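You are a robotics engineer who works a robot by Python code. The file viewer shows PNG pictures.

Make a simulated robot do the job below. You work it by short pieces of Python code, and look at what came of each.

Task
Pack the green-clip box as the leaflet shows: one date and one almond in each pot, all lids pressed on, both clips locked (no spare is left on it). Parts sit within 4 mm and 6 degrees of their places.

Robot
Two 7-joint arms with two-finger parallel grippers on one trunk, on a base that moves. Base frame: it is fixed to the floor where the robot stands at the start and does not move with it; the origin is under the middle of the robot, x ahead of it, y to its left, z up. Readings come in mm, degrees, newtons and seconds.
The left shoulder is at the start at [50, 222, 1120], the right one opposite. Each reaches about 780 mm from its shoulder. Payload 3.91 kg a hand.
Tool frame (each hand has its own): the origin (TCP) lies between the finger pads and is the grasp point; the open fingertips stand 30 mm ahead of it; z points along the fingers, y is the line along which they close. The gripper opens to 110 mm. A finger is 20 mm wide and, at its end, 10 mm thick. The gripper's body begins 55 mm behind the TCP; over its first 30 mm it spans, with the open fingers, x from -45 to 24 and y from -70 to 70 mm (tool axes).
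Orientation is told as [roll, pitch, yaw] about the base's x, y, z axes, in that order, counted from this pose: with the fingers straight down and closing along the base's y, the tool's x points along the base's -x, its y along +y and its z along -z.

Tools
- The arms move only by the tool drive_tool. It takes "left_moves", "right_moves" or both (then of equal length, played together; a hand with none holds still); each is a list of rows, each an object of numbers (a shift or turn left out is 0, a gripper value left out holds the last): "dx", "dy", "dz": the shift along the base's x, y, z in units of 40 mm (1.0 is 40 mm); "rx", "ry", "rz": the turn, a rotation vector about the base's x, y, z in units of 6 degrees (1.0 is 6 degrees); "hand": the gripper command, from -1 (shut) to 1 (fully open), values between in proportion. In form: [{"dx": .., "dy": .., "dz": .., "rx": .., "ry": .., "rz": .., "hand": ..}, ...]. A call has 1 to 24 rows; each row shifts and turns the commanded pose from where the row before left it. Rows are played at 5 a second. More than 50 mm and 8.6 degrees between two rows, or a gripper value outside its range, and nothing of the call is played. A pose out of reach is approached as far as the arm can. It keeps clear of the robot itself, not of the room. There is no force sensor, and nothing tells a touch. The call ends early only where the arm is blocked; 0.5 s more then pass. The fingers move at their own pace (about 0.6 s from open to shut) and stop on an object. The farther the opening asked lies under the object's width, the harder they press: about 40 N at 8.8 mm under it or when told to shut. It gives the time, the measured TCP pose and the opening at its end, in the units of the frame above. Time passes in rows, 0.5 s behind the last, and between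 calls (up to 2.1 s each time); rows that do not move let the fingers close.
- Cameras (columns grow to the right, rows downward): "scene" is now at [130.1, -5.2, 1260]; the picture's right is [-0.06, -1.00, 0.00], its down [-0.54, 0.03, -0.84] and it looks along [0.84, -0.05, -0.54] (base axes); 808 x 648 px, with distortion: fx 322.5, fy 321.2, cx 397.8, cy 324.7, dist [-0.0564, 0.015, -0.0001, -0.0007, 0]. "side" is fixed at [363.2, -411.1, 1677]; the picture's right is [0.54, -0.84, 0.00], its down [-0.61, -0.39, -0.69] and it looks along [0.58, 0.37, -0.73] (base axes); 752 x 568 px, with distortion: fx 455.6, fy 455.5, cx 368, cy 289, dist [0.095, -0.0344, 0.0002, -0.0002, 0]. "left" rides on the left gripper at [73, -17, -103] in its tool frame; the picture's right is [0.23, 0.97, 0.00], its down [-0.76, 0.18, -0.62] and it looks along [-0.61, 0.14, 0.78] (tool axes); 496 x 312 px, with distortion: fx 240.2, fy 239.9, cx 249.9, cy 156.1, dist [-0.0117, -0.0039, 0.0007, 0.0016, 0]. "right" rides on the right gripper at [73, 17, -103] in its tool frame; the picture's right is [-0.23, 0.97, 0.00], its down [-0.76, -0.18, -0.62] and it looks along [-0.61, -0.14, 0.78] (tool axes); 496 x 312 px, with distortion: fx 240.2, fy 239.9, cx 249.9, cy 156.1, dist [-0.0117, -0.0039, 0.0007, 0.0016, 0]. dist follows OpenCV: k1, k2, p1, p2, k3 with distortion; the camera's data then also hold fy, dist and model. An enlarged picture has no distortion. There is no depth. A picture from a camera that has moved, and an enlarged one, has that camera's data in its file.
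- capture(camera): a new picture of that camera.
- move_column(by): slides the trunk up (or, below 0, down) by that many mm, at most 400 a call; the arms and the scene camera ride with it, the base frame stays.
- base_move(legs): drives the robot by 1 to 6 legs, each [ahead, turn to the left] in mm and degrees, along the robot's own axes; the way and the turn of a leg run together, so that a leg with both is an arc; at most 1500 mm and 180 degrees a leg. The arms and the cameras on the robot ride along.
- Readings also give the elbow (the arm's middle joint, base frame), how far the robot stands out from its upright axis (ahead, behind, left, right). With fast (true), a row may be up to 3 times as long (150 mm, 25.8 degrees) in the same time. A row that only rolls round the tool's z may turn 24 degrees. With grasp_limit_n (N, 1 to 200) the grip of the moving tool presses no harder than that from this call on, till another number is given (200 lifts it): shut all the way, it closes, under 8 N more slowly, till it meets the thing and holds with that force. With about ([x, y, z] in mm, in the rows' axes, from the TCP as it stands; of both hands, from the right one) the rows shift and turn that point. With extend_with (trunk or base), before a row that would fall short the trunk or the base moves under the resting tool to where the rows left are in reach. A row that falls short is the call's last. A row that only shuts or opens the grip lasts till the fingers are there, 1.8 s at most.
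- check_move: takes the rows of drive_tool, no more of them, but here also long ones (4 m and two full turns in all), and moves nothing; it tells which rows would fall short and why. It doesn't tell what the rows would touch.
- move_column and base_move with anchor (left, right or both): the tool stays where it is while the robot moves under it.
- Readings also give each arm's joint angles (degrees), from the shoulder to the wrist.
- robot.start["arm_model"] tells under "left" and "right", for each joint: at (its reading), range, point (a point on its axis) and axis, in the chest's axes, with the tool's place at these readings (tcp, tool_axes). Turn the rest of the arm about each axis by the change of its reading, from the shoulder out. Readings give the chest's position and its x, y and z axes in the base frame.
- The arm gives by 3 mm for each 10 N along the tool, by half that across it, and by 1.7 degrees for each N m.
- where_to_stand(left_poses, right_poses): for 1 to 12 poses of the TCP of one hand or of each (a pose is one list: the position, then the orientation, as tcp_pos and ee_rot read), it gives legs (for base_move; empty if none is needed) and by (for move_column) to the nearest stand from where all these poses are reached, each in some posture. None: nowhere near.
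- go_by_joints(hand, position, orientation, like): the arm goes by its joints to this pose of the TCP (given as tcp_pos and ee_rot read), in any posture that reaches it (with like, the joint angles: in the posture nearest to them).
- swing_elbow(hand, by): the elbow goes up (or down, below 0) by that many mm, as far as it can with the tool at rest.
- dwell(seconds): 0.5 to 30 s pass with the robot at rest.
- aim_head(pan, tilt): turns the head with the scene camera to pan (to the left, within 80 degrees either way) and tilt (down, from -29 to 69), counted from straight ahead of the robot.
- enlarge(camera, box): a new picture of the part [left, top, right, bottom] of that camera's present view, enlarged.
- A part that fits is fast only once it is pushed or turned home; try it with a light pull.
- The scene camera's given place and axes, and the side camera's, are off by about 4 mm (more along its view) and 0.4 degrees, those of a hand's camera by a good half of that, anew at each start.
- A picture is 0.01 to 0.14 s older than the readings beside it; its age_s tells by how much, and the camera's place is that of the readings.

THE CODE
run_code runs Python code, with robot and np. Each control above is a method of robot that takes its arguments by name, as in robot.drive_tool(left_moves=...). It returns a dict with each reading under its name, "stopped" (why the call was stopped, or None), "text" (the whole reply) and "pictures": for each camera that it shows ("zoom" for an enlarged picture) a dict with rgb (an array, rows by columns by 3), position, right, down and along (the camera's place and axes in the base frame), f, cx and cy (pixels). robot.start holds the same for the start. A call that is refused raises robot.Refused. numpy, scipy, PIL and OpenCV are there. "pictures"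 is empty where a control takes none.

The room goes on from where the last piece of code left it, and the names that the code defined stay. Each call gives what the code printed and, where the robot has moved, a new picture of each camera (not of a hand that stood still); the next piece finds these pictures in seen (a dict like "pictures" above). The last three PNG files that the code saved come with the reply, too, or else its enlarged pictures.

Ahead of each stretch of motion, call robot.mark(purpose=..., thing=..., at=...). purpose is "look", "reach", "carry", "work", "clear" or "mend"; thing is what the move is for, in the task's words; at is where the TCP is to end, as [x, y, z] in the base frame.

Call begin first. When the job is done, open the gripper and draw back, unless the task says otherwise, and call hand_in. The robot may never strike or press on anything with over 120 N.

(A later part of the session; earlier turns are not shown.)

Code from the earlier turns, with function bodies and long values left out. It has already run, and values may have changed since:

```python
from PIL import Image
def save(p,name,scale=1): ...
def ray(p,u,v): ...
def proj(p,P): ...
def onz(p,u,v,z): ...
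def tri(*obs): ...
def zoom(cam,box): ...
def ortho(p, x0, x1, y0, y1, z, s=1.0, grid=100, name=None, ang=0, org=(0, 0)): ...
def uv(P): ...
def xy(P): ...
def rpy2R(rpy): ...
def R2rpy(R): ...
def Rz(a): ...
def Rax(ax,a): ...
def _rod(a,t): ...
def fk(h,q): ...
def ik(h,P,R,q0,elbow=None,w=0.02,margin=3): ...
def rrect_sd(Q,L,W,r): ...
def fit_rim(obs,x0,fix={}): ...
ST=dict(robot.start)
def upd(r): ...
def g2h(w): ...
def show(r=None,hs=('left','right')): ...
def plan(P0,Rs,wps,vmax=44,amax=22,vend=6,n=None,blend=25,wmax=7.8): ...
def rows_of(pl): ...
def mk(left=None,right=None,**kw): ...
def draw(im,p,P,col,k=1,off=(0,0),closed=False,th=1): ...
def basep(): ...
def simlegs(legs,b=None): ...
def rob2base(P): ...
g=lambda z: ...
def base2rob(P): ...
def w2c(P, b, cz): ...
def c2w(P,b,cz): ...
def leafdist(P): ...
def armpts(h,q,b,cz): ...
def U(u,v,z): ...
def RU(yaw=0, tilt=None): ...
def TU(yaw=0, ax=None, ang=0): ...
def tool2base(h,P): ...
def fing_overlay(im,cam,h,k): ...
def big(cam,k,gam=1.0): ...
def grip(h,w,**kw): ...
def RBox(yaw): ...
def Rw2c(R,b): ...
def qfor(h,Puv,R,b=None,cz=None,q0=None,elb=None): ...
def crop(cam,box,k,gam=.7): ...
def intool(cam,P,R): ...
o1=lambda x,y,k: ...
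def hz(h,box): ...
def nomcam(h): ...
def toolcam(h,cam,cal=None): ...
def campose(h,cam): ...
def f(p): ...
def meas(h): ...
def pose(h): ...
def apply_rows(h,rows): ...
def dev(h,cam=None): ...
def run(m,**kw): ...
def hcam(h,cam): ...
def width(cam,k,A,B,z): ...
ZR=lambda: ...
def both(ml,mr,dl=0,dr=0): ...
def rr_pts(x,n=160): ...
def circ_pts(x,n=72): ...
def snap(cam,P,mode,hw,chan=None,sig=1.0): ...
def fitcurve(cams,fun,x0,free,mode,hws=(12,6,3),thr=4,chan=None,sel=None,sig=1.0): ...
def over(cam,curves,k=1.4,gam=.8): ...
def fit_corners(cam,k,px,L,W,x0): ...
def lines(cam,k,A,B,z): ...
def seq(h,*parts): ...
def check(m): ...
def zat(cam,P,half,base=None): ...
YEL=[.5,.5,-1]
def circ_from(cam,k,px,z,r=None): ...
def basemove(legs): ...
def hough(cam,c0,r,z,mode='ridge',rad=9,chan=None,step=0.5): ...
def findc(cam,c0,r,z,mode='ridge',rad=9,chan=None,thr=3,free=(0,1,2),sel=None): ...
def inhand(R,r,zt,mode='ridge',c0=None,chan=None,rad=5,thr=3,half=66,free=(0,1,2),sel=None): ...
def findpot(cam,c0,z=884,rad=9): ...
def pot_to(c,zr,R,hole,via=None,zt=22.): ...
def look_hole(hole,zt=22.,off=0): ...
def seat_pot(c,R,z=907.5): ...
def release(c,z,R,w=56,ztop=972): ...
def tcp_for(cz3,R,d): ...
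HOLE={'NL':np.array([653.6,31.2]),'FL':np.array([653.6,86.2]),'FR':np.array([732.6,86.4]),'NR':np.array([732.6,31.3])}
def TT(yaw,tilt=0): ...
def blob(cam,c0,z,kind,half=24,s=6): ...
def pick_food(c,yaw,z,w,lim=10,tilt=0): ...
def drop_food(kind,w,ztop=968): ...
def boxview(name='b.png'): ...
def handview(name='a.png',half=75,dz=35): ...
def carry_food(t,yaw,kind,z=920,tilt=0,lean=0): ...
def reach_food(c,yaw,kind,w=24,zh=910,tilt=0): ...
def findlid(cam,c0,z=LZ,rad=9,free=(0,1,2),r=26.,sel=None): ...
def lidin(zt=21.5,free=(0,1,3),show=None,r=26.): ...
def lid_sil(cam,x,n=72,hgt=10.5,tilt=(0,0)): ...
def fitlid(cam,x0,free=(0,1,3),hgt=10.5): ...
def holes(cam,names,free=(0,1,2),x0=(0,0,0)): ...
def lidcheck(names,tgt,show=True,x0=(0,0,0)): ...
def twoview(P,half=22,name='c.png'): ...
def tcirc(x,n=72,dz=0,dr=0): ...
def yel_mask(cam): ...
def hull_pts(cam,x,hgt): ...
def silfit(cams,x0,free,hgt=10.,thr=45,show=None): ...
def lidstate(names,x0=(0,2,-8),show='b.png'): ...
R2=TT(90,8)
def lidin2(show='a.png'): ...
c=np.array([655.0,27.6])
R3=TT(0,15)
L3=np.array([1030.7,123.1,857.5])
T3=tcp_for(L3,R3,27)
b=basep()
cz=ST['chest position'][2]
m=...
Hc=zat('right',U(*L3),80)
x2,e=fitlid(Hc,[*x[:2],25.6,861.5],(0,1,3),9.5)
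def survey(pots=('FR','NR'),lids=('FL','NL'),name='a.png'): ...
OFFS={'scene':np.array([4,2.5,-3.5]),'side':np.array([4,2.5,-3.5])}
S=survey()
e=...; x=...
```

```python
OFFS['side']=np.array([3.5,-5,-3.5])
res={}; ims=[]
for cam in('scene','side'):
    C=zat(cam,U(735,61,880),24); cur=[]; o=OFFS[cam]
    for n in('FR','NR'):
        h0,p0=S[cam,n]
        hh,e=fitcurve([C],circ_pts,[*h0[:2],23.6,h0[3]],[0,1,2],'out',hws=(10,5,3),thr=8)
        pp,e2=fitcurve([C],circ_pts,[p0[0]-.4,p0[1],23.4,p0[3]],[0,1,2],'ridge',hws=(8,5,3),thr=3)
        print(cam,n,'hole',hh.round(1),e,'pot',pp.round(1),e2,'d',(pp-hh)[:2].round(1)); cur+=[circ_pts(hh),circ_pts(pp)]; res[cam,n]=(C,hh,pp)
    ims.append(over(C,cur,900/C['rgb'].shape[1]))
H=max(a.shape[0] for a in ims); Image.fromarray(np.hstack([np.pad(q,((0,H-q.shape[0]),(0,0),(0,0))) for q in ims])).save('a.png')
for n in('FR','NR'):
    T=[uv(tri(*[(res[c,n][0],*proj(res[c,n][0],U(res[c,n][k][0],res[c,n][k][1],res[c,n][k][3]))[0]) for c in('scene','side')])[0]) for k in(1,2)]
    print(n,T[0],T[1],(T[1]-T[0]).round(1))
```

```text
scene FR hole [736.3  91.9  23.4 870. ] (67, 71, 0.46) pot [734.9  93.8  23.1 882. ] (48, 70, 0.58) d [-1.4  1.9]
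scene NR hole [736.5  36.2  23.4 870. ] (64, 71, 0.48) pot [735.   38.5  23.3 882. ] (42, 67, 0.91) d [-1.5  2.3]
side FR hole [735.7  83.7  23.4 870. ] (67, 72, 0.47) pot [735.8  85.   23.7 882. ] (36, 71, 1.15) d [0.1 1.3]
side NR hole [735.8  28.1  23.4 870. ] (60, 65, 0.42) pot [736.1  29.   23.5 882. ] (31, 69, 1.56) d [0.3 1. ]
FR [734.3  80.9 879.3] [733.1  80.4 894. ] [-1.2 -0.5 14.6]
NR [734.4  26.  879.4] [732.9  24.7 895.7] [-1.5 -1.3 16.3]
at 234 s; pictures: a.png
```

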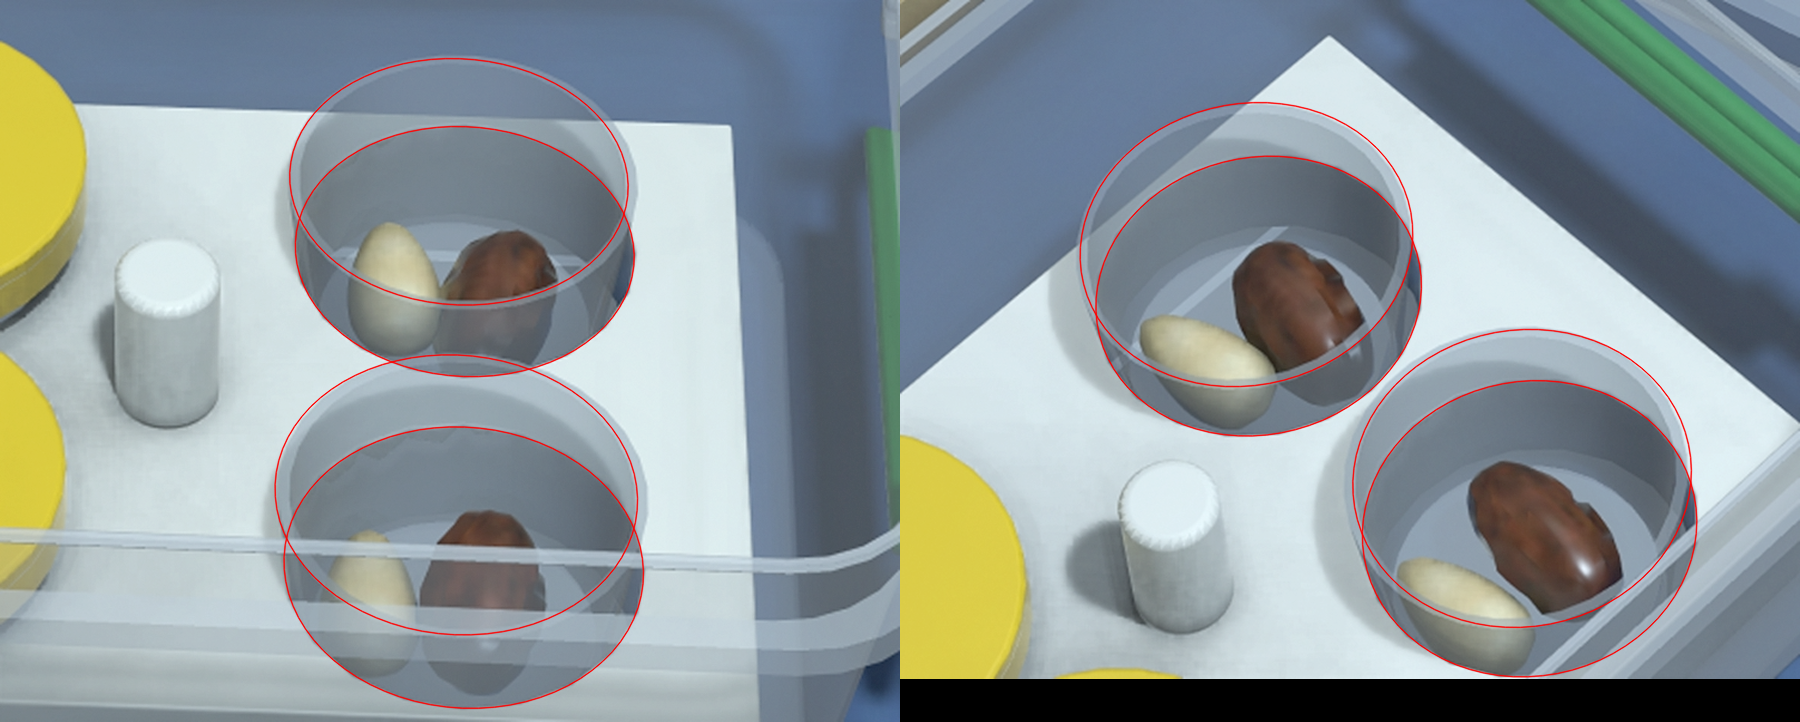

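```python
L3=np.array([1029.2,124.3,857.2]); T3=tcp_for(L3,R3,27)
robot.mark(purpose='reach',thing='pot lid',at=U(*T3).tolist())
r=run(seq('right',[(U(T3[0],T3[1],T3[2]+14),R3,66,20),(U(*T3),R3,66,14)],('hand',0)))
off3=lidin2()
P,Rr=pose('right'); offT=Rr.T@(U(*(uv(P)+off3))-P); print('tool offset',offT.round(2))
RF=TT(90,15); offF=uv(RF@offT); print(offF)
```

```text
t 235.5 chest 1242.7 base [646.6, -598.4, 117.3]
  right cmd [1022.2  124.3  883.3] dev [-1.8 -1.8 -1.5] [0. 0. 0.] w 51.7 q [67.8, 85.5, -101.1, 84.2, -101.5, 66.3, -47.5] elb [1100.6  -81.9 1222.3]
lid [1030.9  124.7   25.6  860.9] off [  8.7   0.4 -22.4] (59, 61, 0.25) | sil [1036.   123.7   26.   857.2    0.1    0. ] (101, 178)
tool offset [-2.6  0.4 23.9]
[ -0.4   8.7 -22.4]
at 236 s; pictures: scene, right, side, a.png
```

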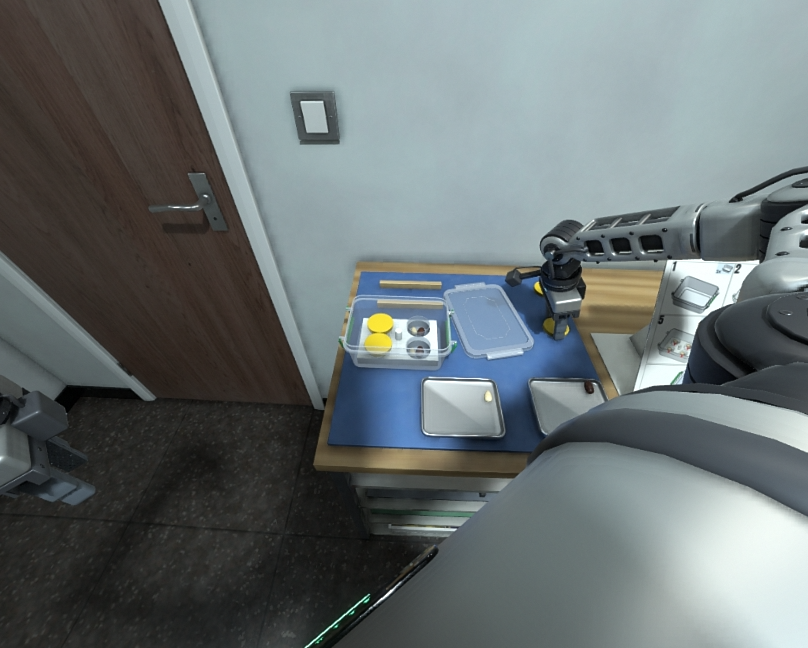

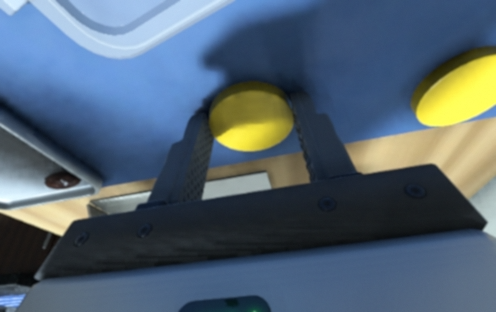

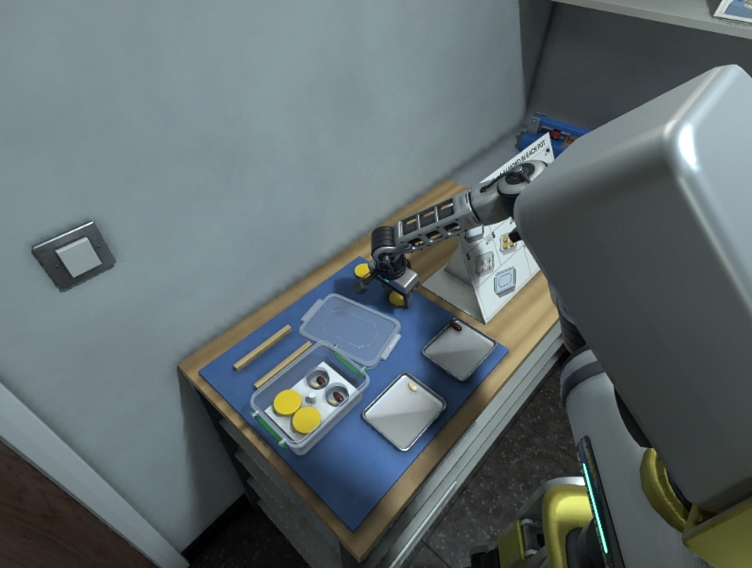

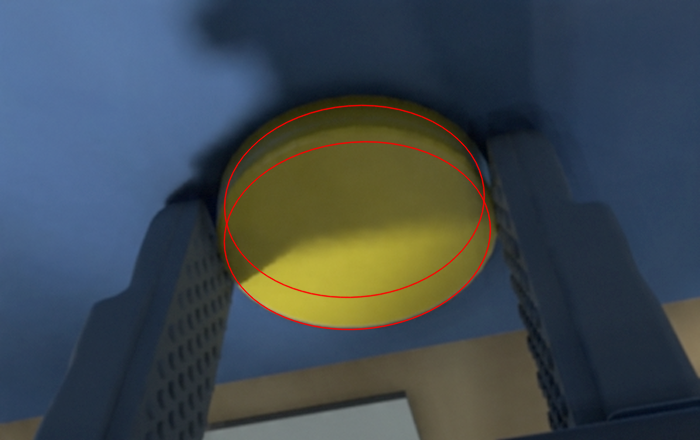

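```python
c=np.array([731.6,88.6])-offF[:2]
robot.mark(purpose='carry',thing='pot lid',at=U(*c,911).tolist())
m=seq('right',[(U(T3[0]-6,T3[1],925),R3,None,30),(U(900,105,985),TT(38,15),None),(U(c[0]+22,c[1],988),TT(86,15),None),(U(*c,968),RF,None),(U(*c,930),RF,None,26)])
check(m); r=run(m)
offF2=lidin2('b.png')
P=uv(pose('right')[0]); Hc=zat('right',U(P[0]-15,P[1]-12,880),90)
h,e=holes(Hc,['NR'],(0,1,2),(-.5,2.5,0)); print(h,e)
cur=[circ_pts([HOLE[n][0]+h[0],HOLE[n][1]+h[1],23.1,873.5+h[2]]) for n in('NR','FR')]
Image.fromarray(over(Hc,cur,2)).save('a.png'); twoview(U(735,88,885),26)
```

```text
16 rows: every row is in reach
t 239.1 chest 1240.8 base [646.6, -598.4, 117.3]
  right cmd [732.   79.9 930. ] dev [ 1.8 -2.7 -1.4] [-0.   0.   0.2] w 51.8 q [73.4, 63.3, -94.6, 106.6, -118.7, 72.6, -92.3] elb [1003.1  -23.7 1198.8]
lid [731.7  88.8  25.6 907.2] off [ -0.3   8.9 -22.8] (64, 64, 0.25) | sil [732.   90.2  26.  905.7   1.4   0. ] (141, 174)
[-0.8  3.8  1. ] (37, 40, 0.25)
at 239 s; pictures: scene, right, side, b.png, a.png, c.png
```

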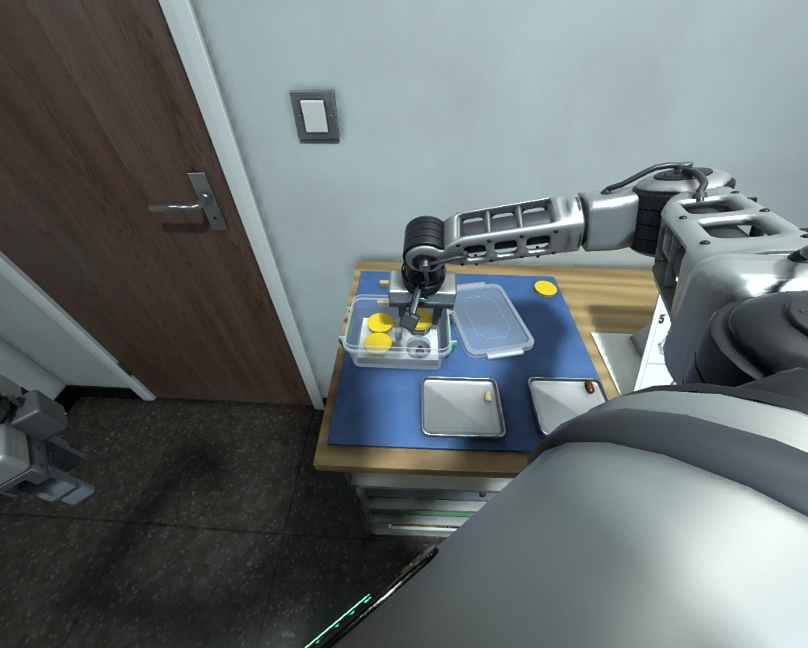

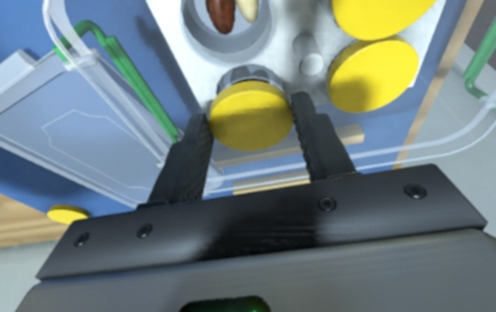

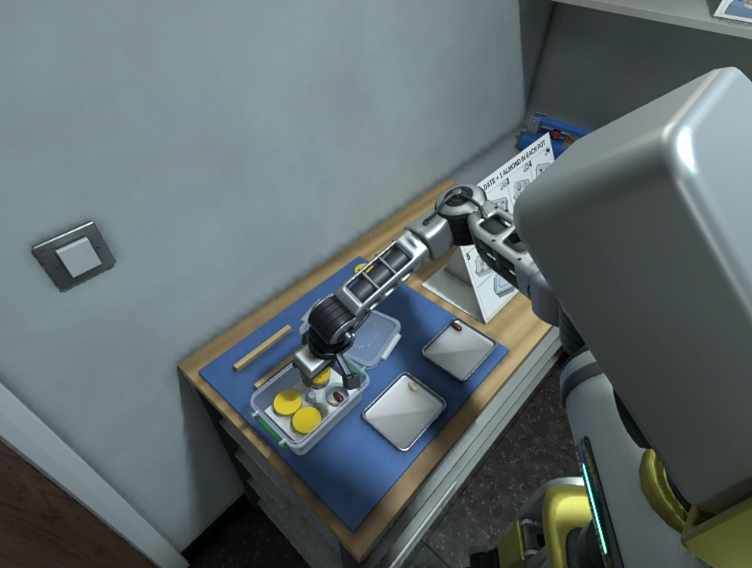

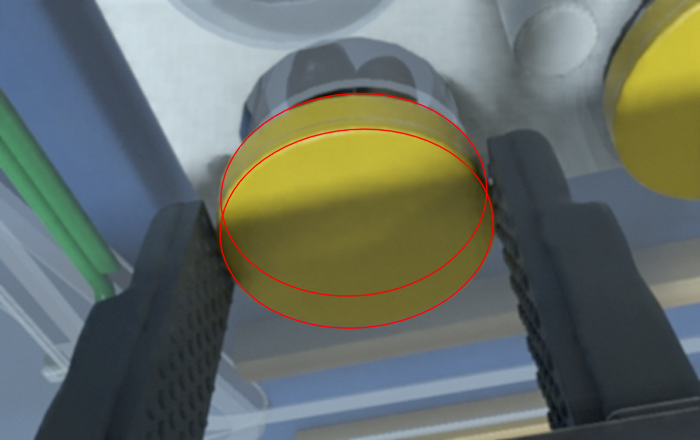

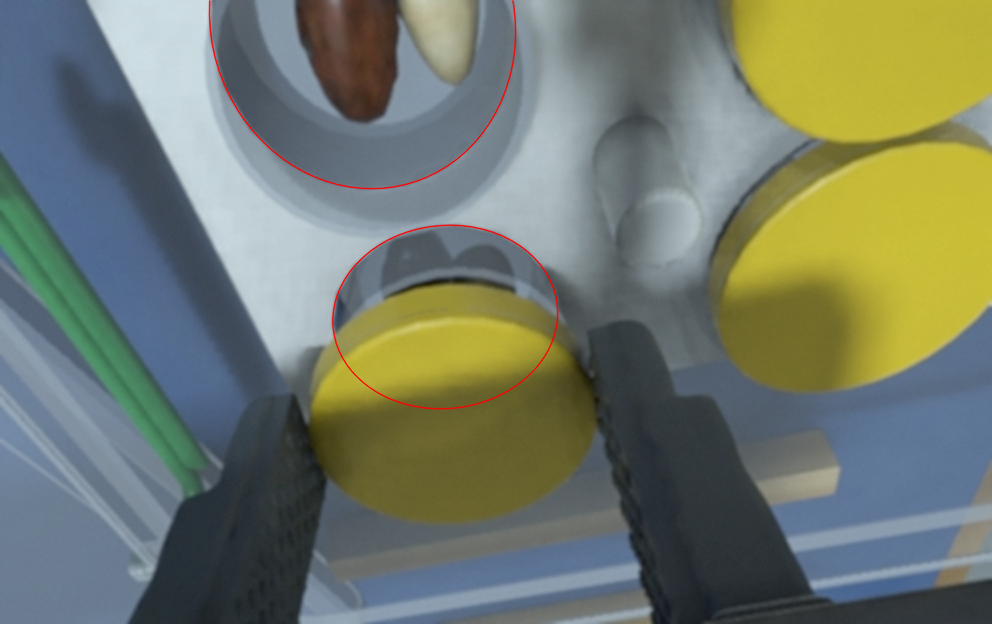

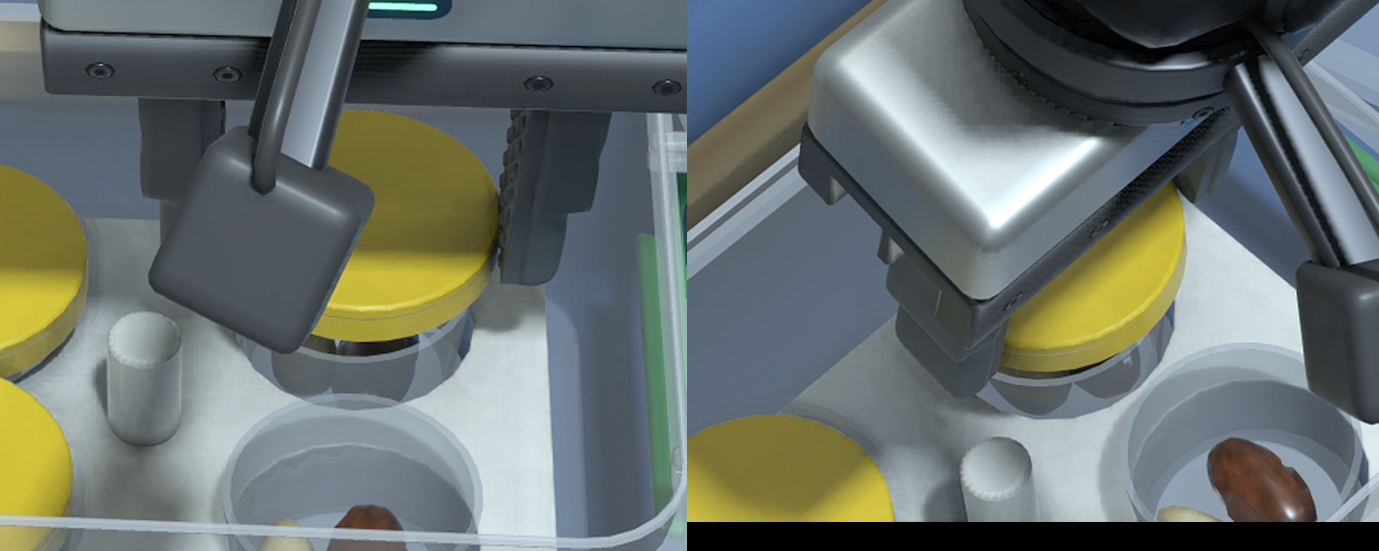

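```python
Hz=zat('right',U(732,75,885),50)
print(holes(Hc,['NR','FR'],(0,1,2),(-.8,3.8,1)))
sel=lambda c,Q:uv(Q)[:,1]<90.5-14
xp,e=fitcurve([Hz],circ_pts,[731,90.8,22.7,886.3],[0,1],'ridge',hws=(8,5,3),thr=3,sel=sel); print(xp,e)
Hn=zat('right',U(732,45,885),60)
xn,e=fitcurve([Hn],circ_pts,[731,35.8,23.7,886.3],[0,1],'out',hws=(8,5,3),thr=3,sel=lambda c,Q:uv(Q)[:,1]>33); print('NR outer',xn,e)
Image.fromarray(over(Hz,[circ_pts(xp)],2)).save('a.png'); Image.fromarray(over(Hn,[circ_pts(xn)],2)).save('b.png')
```

```text
(array([-0.9,  3.7,  1.3]), (64, 74, 0.26))
[731.6  91.9  22.7 886.3] (14, 19, 0.67)
NR outer [731.2  36.9  23.7 886.3] (24, 32, 0.29)
at 239 s; pictures: a.png, b.png
```

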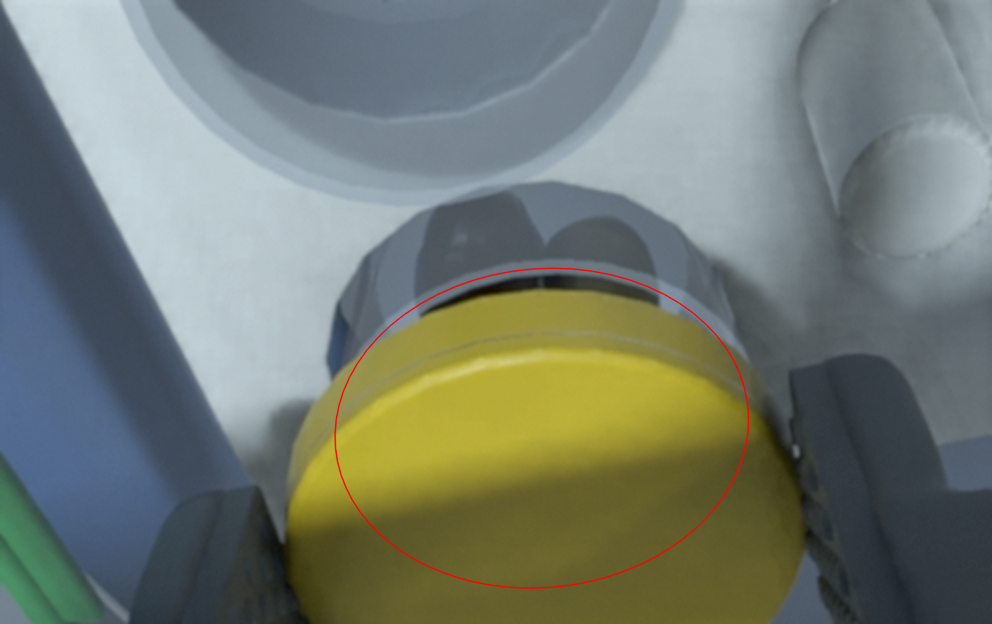

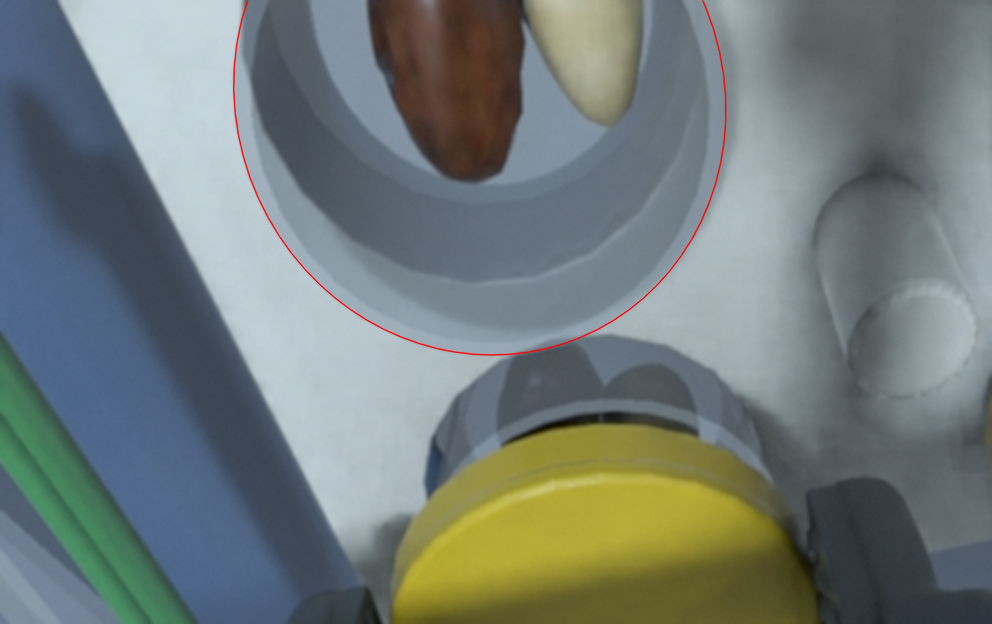

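```python
c=np.array([731.5,82.0])
r=run(seq('right',[(U(*c,924),RF,None,7),(U(*c,915),RF,None,4),dict(vend=3)]))
robot.mark(purpose='work',thing='pot lid',at=U(*c,912).tolist())
r=run(seq('right',[(U(*c,912.3),RF,None,4),(U(c[0]+3,c[1]+1.0,900.5),RF,None,4),dict(vend=2)]))
twoview(U(735,88,885),26,'a.png')
P=uv(pose('right')[0]); Hc=zat('right',U(P[0]-15,P[1]-12,870),90); print(holes(Hc,['NR'],(0,1,2),(2,4.5,-11)))
r=run(seq('right',[(U(c[0],c[1],913),RF,None,7),(U(c[0],c[1],920.5),RF,None,4)]))
twoview(U(735,88,885),26,'b.png')
P=uv(pose('right')[0]); Hc=zat('right',U(P[0]-15,P[1]-12,880),90); print(holes(Hc,['NR'],(0,1,2),(-.8,3.8,1))); Image.fromarray(big(Hc,2,.8)).save('c.png')
```

```text
t 240.1 chest 1240.9 base [646.6, -598.4, 117.3]
  right cmd [731.5  82.  915. ] dev [-1.7 -0.1  2.2] [ 0.  -0.1  0.1] w 51.8 q [72.2, 62.1, -95.0, 104.5, -119.5, 71.1, -92.3] elb [ 995.2  -22.2 1191.7]
t 241.1 chest 1242.2 base [646.6, -598.4, 117.3]
  right cmd [734.5  83.  900.5] dev [-4.2 -2.7 10.3] [0.8 0.2 0.2] w 51.8 q [71.2, 62.0, -95.2, 104.1, -121.0, 69.9, -91.7] elb [1000.   -22.4 1189. ]
(array([  2.9,   4.1, -10.3]), (39, 43, 0.36))
t 242.4 chest 1243.1 base [646.6, -598.4, 117.3]
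  right cmd [731.5  82.  920.5] dev [-1.6 -1.3 -1.6] [-0.1 -0.   0. ] w 51.8 q [72.2, 62.3, -94.5, 104.8, -119.3, 71.5, -92.5] elb [1001.8  -23.  1193.4]
(array([ 0.8,  3.5, -0.1]), (39, 42, 0.26))
at 243 s; pictures: scene, right, side, a.png, b.png, c.png
```

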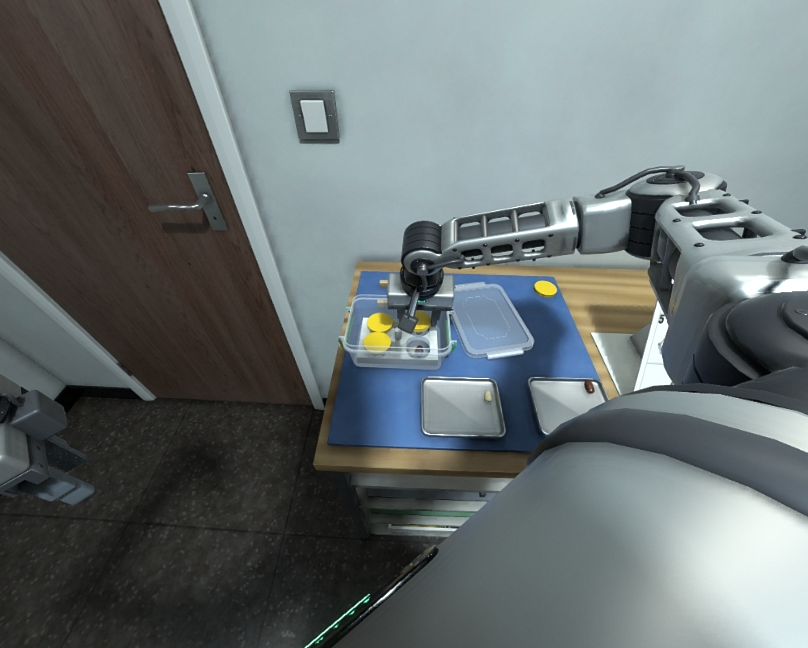

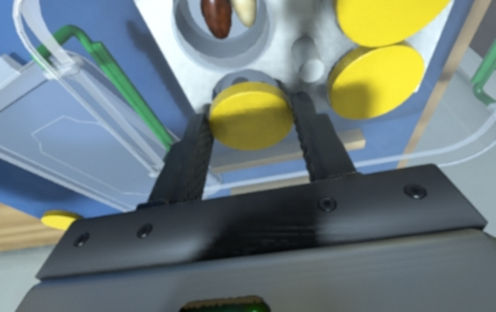

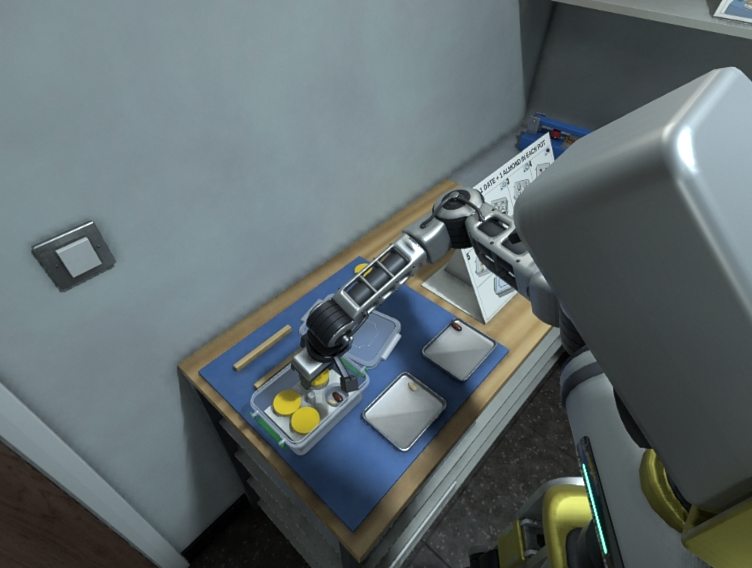

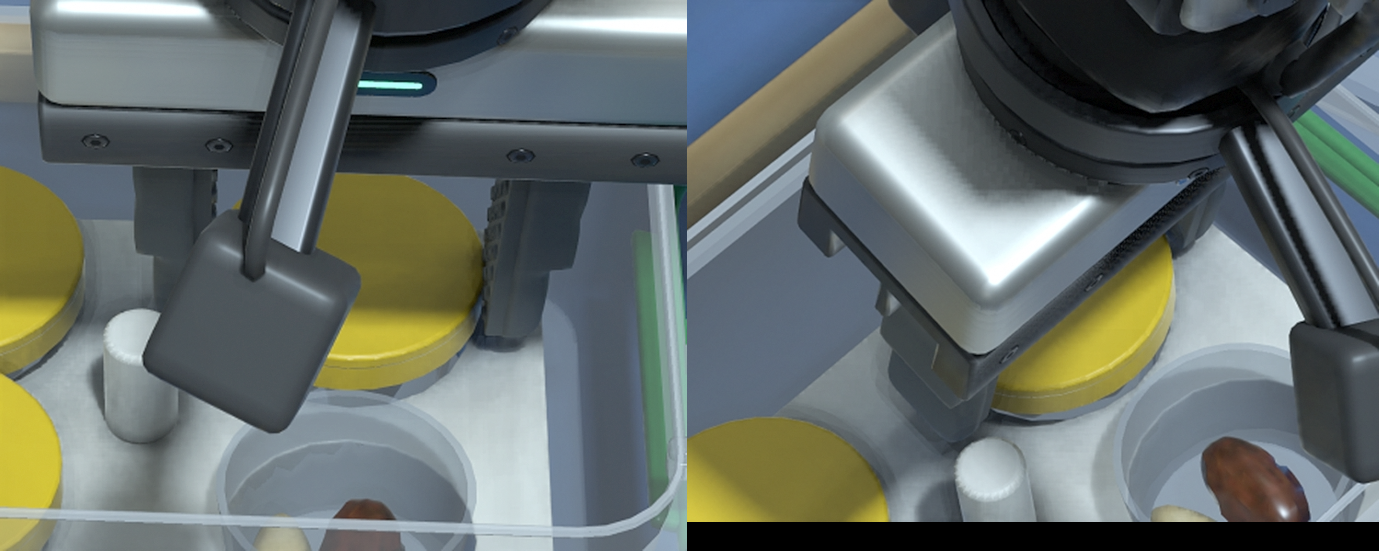

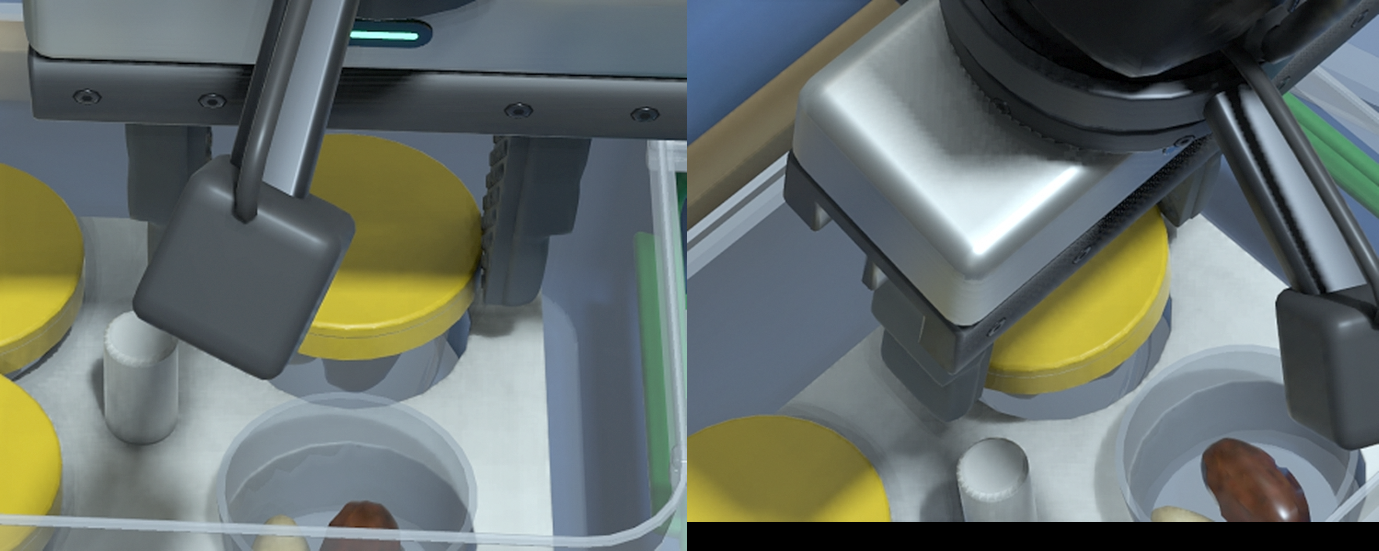

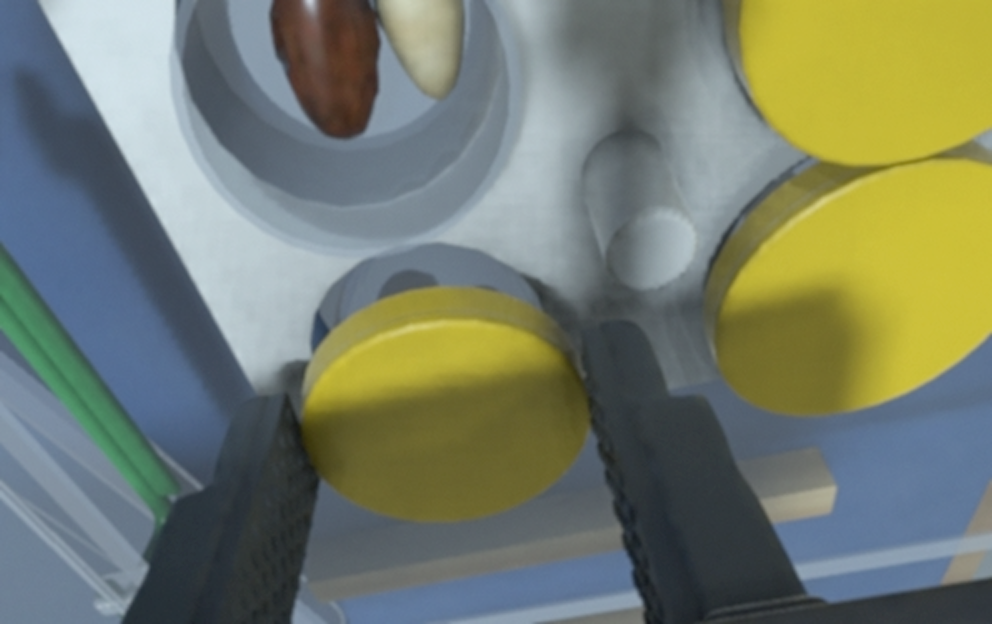

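```python
c=np.array([734.6,80.7])
robot.mark(purpose='work',thing='pot lid',at=U(*c,911).tolist())
r=run(seq('right',[(U(*c,914),RF,None,4),(U(*c,909.6),RF,None,4),dict(vend=2)]))
robot.mark(purpose='clear',thing='pot lid',at=U(c[0],c[1]-4,970).tolist())
r=run(seq('right',('hand',58),[(U(c[0],c[1]-3,970),RF,58,34),dict(vend=24)]))
R4=TT(45,12); L4=np.array([1040,251,857.2]); T4=tcp_for(L4,R4,27)
b=basep(); cz=ST['chest position'][2]
for Pq,Rq in(((880,160,985),TT(68,14)),((T4[0]-12,T4[1]-8,945),R4),(T4,R4)):
    q,e,el=qfor('right',np.array(Pq,float),Rq); W,A=armpts('right',q,b,cz); print(Pq,q,e,el,'leaf',leafdist(A).min().round(0))
m=seq('right',[(U(c[0]+25,c[1]+12,988),TT(87,15),66),(U(880,160,985),TT(68,14),66),(U(T4[0]-10,T4[1]-7,945),R4,66),(U(T4[0]-2,T4[1]-2,914),R4,66,30)]); check(m)
```

```text
t 243.4 chest 1240.5 base [646.6, -598.4, 117.3]
  right cmd [734.6  80.7 909.6] dev [-1.5 -2.4  0.4] [0.2 0.1 0. ] w 51.8 q [71.2, 62.4, -94.9, 104.7, -120.5, 70.4, -91.9] elb [1002.2  -21.2 1191.2]
t 245.0 chest 1242.4 base [646.6, -598.4, 117.3]
  right cmd [734.6  77.7 970. ] dev [ 0.3 -1.8 -1.5] [-0.3  0.1  0. ] w 57.7 q [78.1, 65.6, -93.0, 110.0, -114.5, 77.3, -93.5] elb [1012.7  -26.9 1215. ]
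(880, 160, 985) [  79.   81.  -91.   97. -107.   75. -101.] 0.0 [1079.  -65. 1229.] leaf 172.0
(np.float64(1024.0305743054396), np.float64(239.03057430543964), 945) [  72.   77.  -91.   59.  -96.   67. -112.] 0.0 [1066.  -56. 1216.] leaf 111.0
[1036.   247.   883.6] [  61.   70.  -88.   46.  -91.   59. -118.] 0.0 [1040.  -44. 1185.] leaf 94.0
11 rows: every row is in reach
at 245 s; pictures: scene, right, side
```

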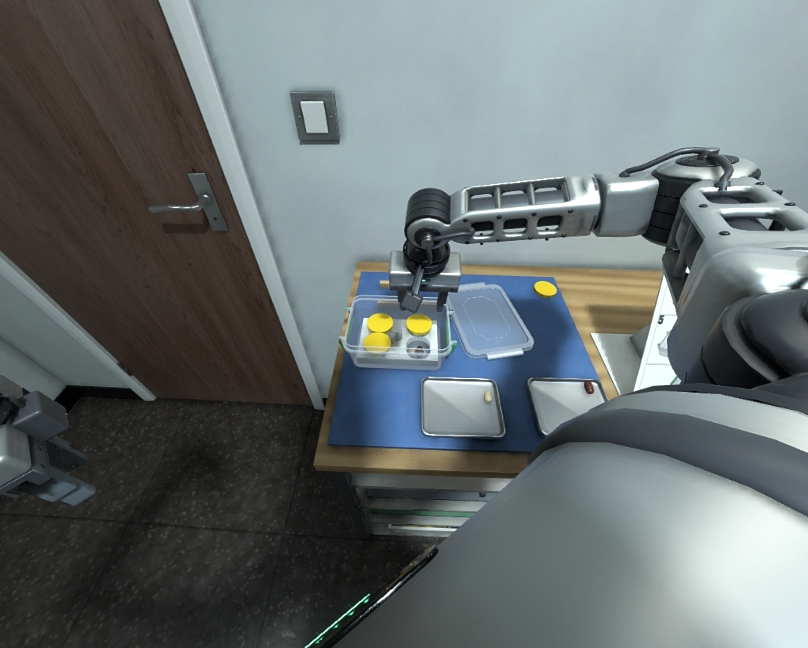

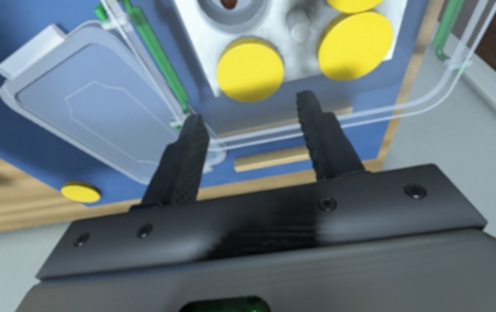

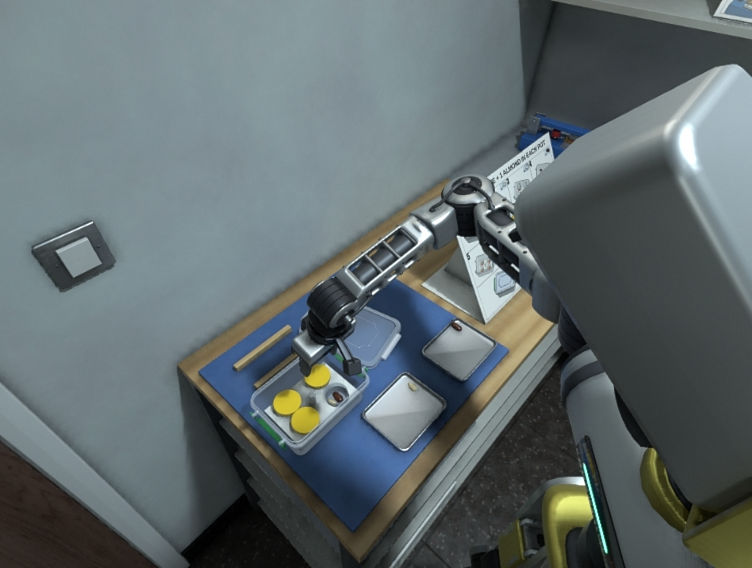

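```python
BL1=zat('right',U(880,130,858),85); CLP1=zat('right',U(795,60,895),60)
Image.fromarray(big(BL1,2.6,.8)).save('b.png')
robot.mark(purpose='reach',thing='pot lid',at=U(*T4).tolist())
r=run(m)
Hc=zat('right',U(*L4),80); x,e=findlid(Hc,L4[:2],861.5,9); print(x,e)
x2,e=fitlid(Hc,[*x[:2],25.6,861.5],(0,1,3),9.5); print(x2,e)
Image.fromarray(over(Hc,[circ_pts(x)],2)).save('a.png')
boxview('c.png')
```

```text
t 247.7 chest 1242.4 base [646.6, -598.4, 117.3]
  right cmd [1034.  245.  914.] dev [ 1.3 -1.4 -0.3] [-0. -0.  0.] w 65.9 q [69.1, 74.1, -93.8, 52.4, -91.1, 61.9, -115.7] elb [1054.4  -49.9 1205.6]
[1040.4  250.2   25.8  861.5] (np.float64(12.0), (72, 72, 0.1))
[1041.1  250.6   25.6  861. ] (61, 64, 0.25)
at 248 s; pictures: scene, right, side, b.png, a.png, c.png
```

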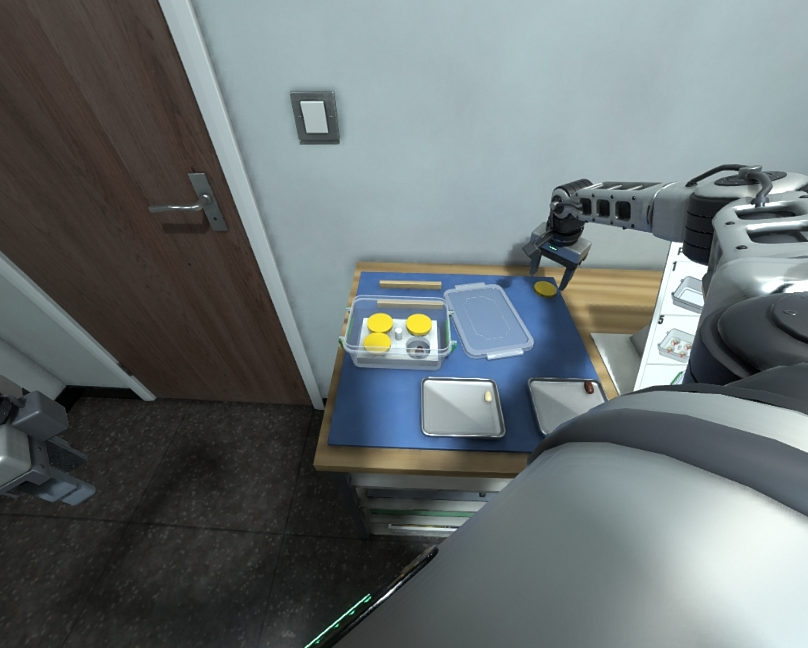

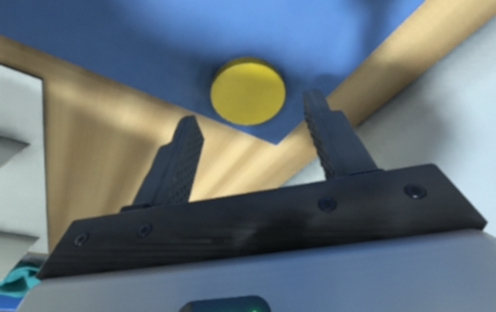

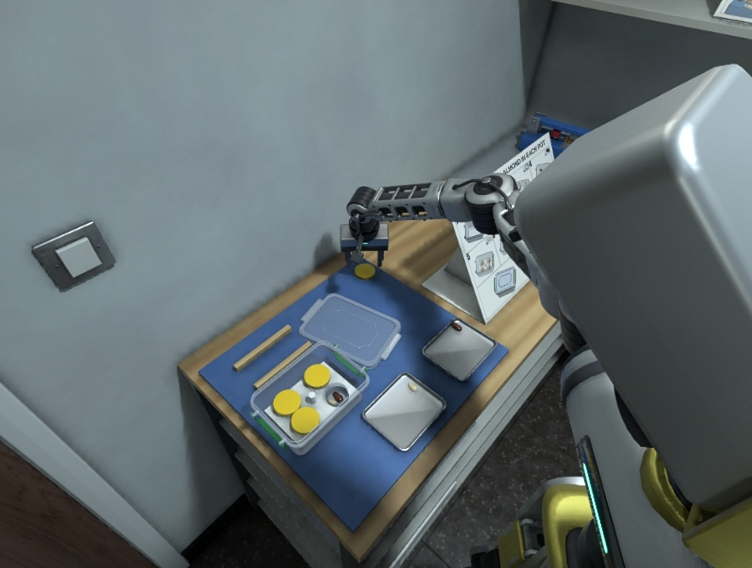

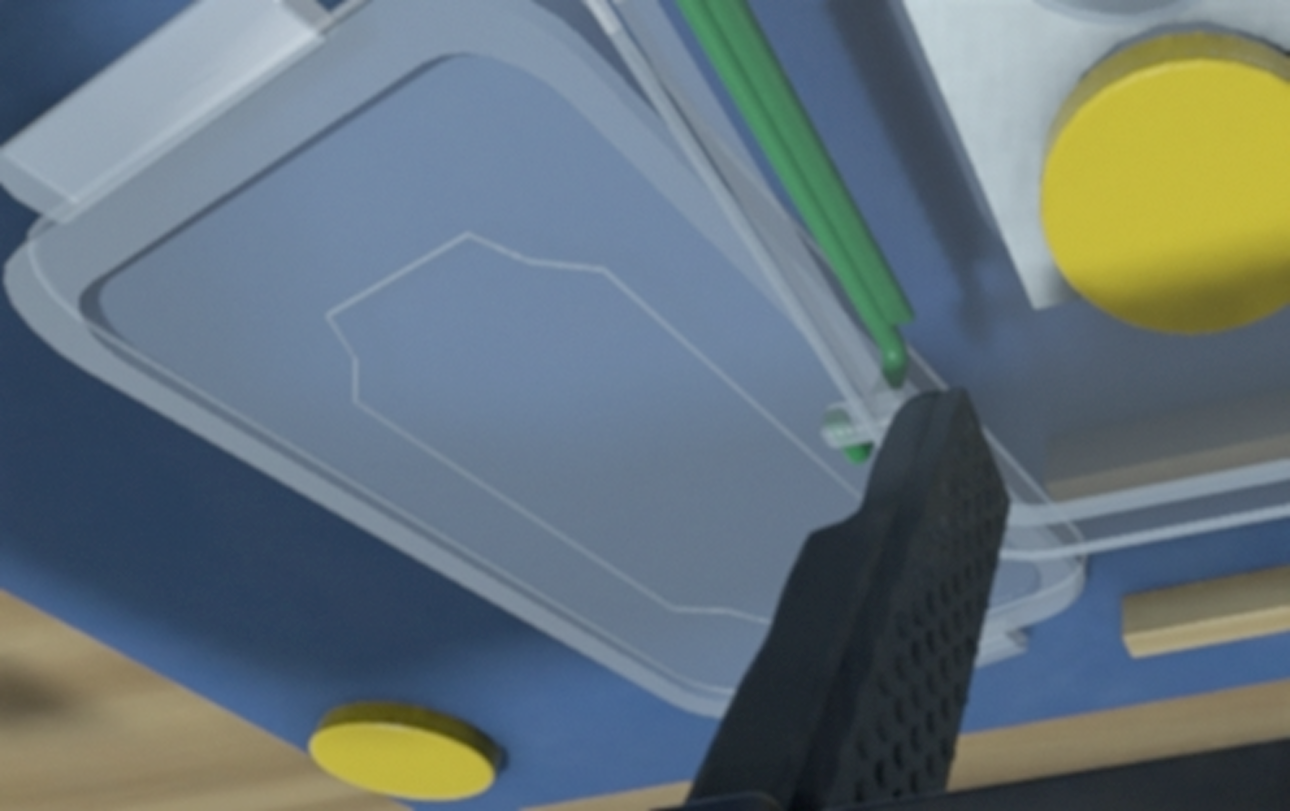

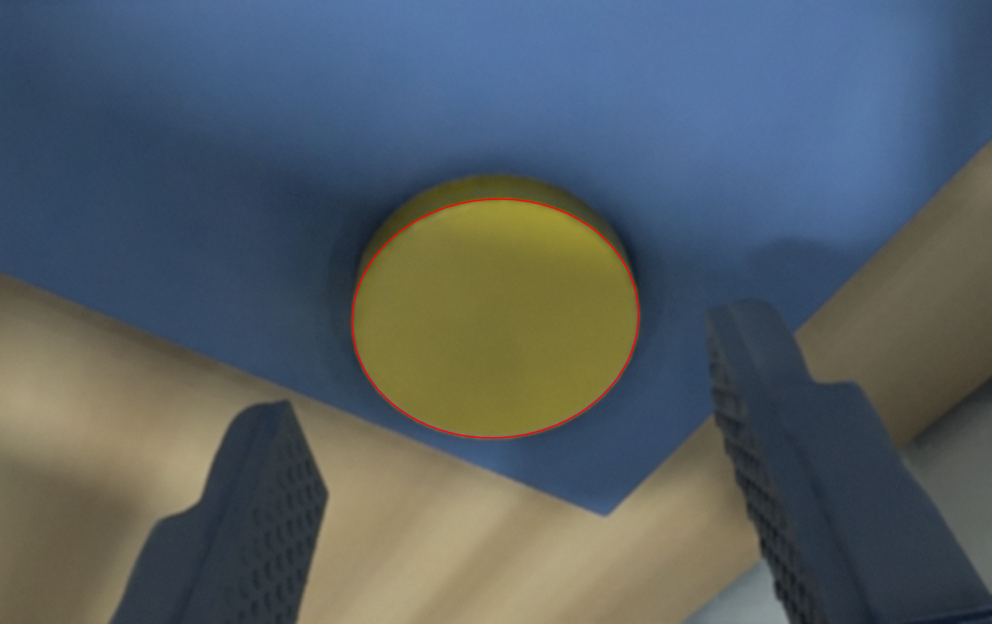

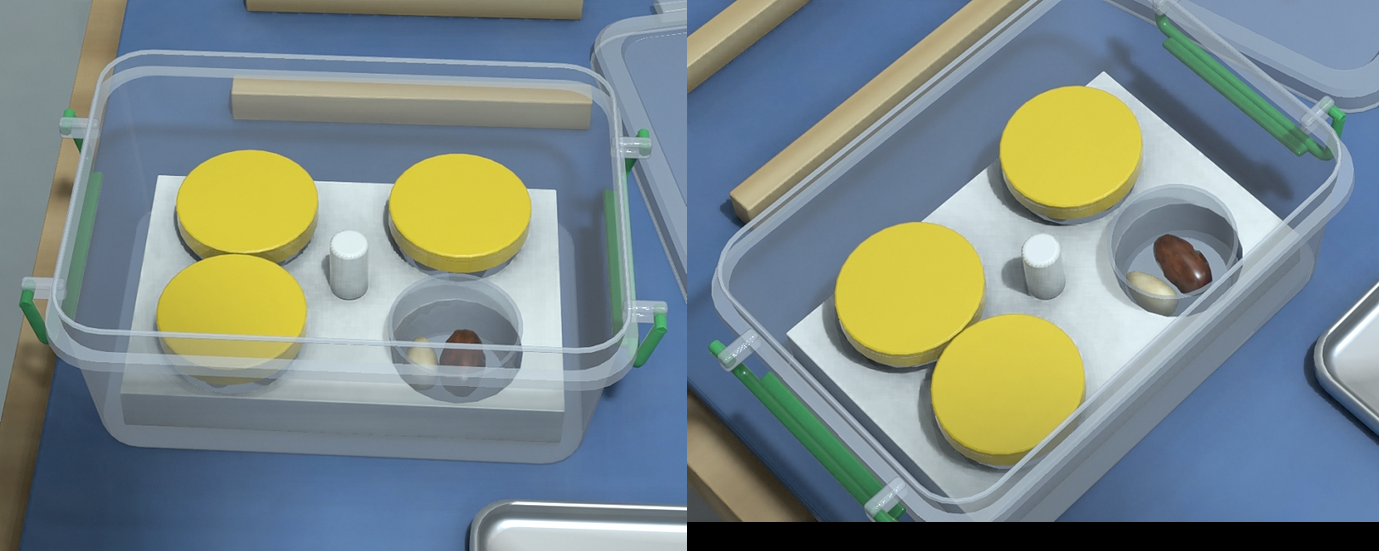

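```python
C=zat('scene',U(697,61,880),40); Image.fromarray(big(C,1.6,.8)).save('b.png')
C2=zat('side',U(697,61,880),42); Image.fromarray(big(C2,1.6,.8)).save('c.png')
L4=np.array([1040.9,250.5,857.2]); T4=tcp_for(L4,R4,27)
robot.mark(purpose='reach',thing='pot lid',at=U(*T4).tolist())
m=seq('right',[(U(T4[0],T4[1],T4[2]+14),R4,66,20),(U(*T4),R4,66,14)],('hand',0)); check(m); r=run(m)
off4=lidin2()
P,Rr=pose('right'); offT=Rr.T@(U(*(uv(P)+off4))-P); print('tool offset',offT.round(2))
RN=TT(90,12); offN=uv(RN@offT); print(offN)
```

```text
4 rows: every row is in reach
t 249.6 chest 1242.4 base [646.6, -598.4, 117.3]
  right cmd [1036.9  246.5  883.6] dev [-0.4 -0.7  0.5] [ 0.1 -0.1 -0. ] w 51.5 q [64.6, 70.6, -93.8, 46.8, -88.0, 57.8, -118.1] elb [1043.1  -42.  1189.3]
lid [1041.2  251.2   25.6  859.4] off [  4.3   4.7 -24.2] (61, 62, 0.25) | sil [1043.3  253.2   26.   857.3   -1.2    0. ] (112, 187)
tool offset [-1.2  0.3 25. ]
[ -0.3   6.4 -24.2]
at 250 s; pictures: scene, right, side, b.png, c.png, a.png
```

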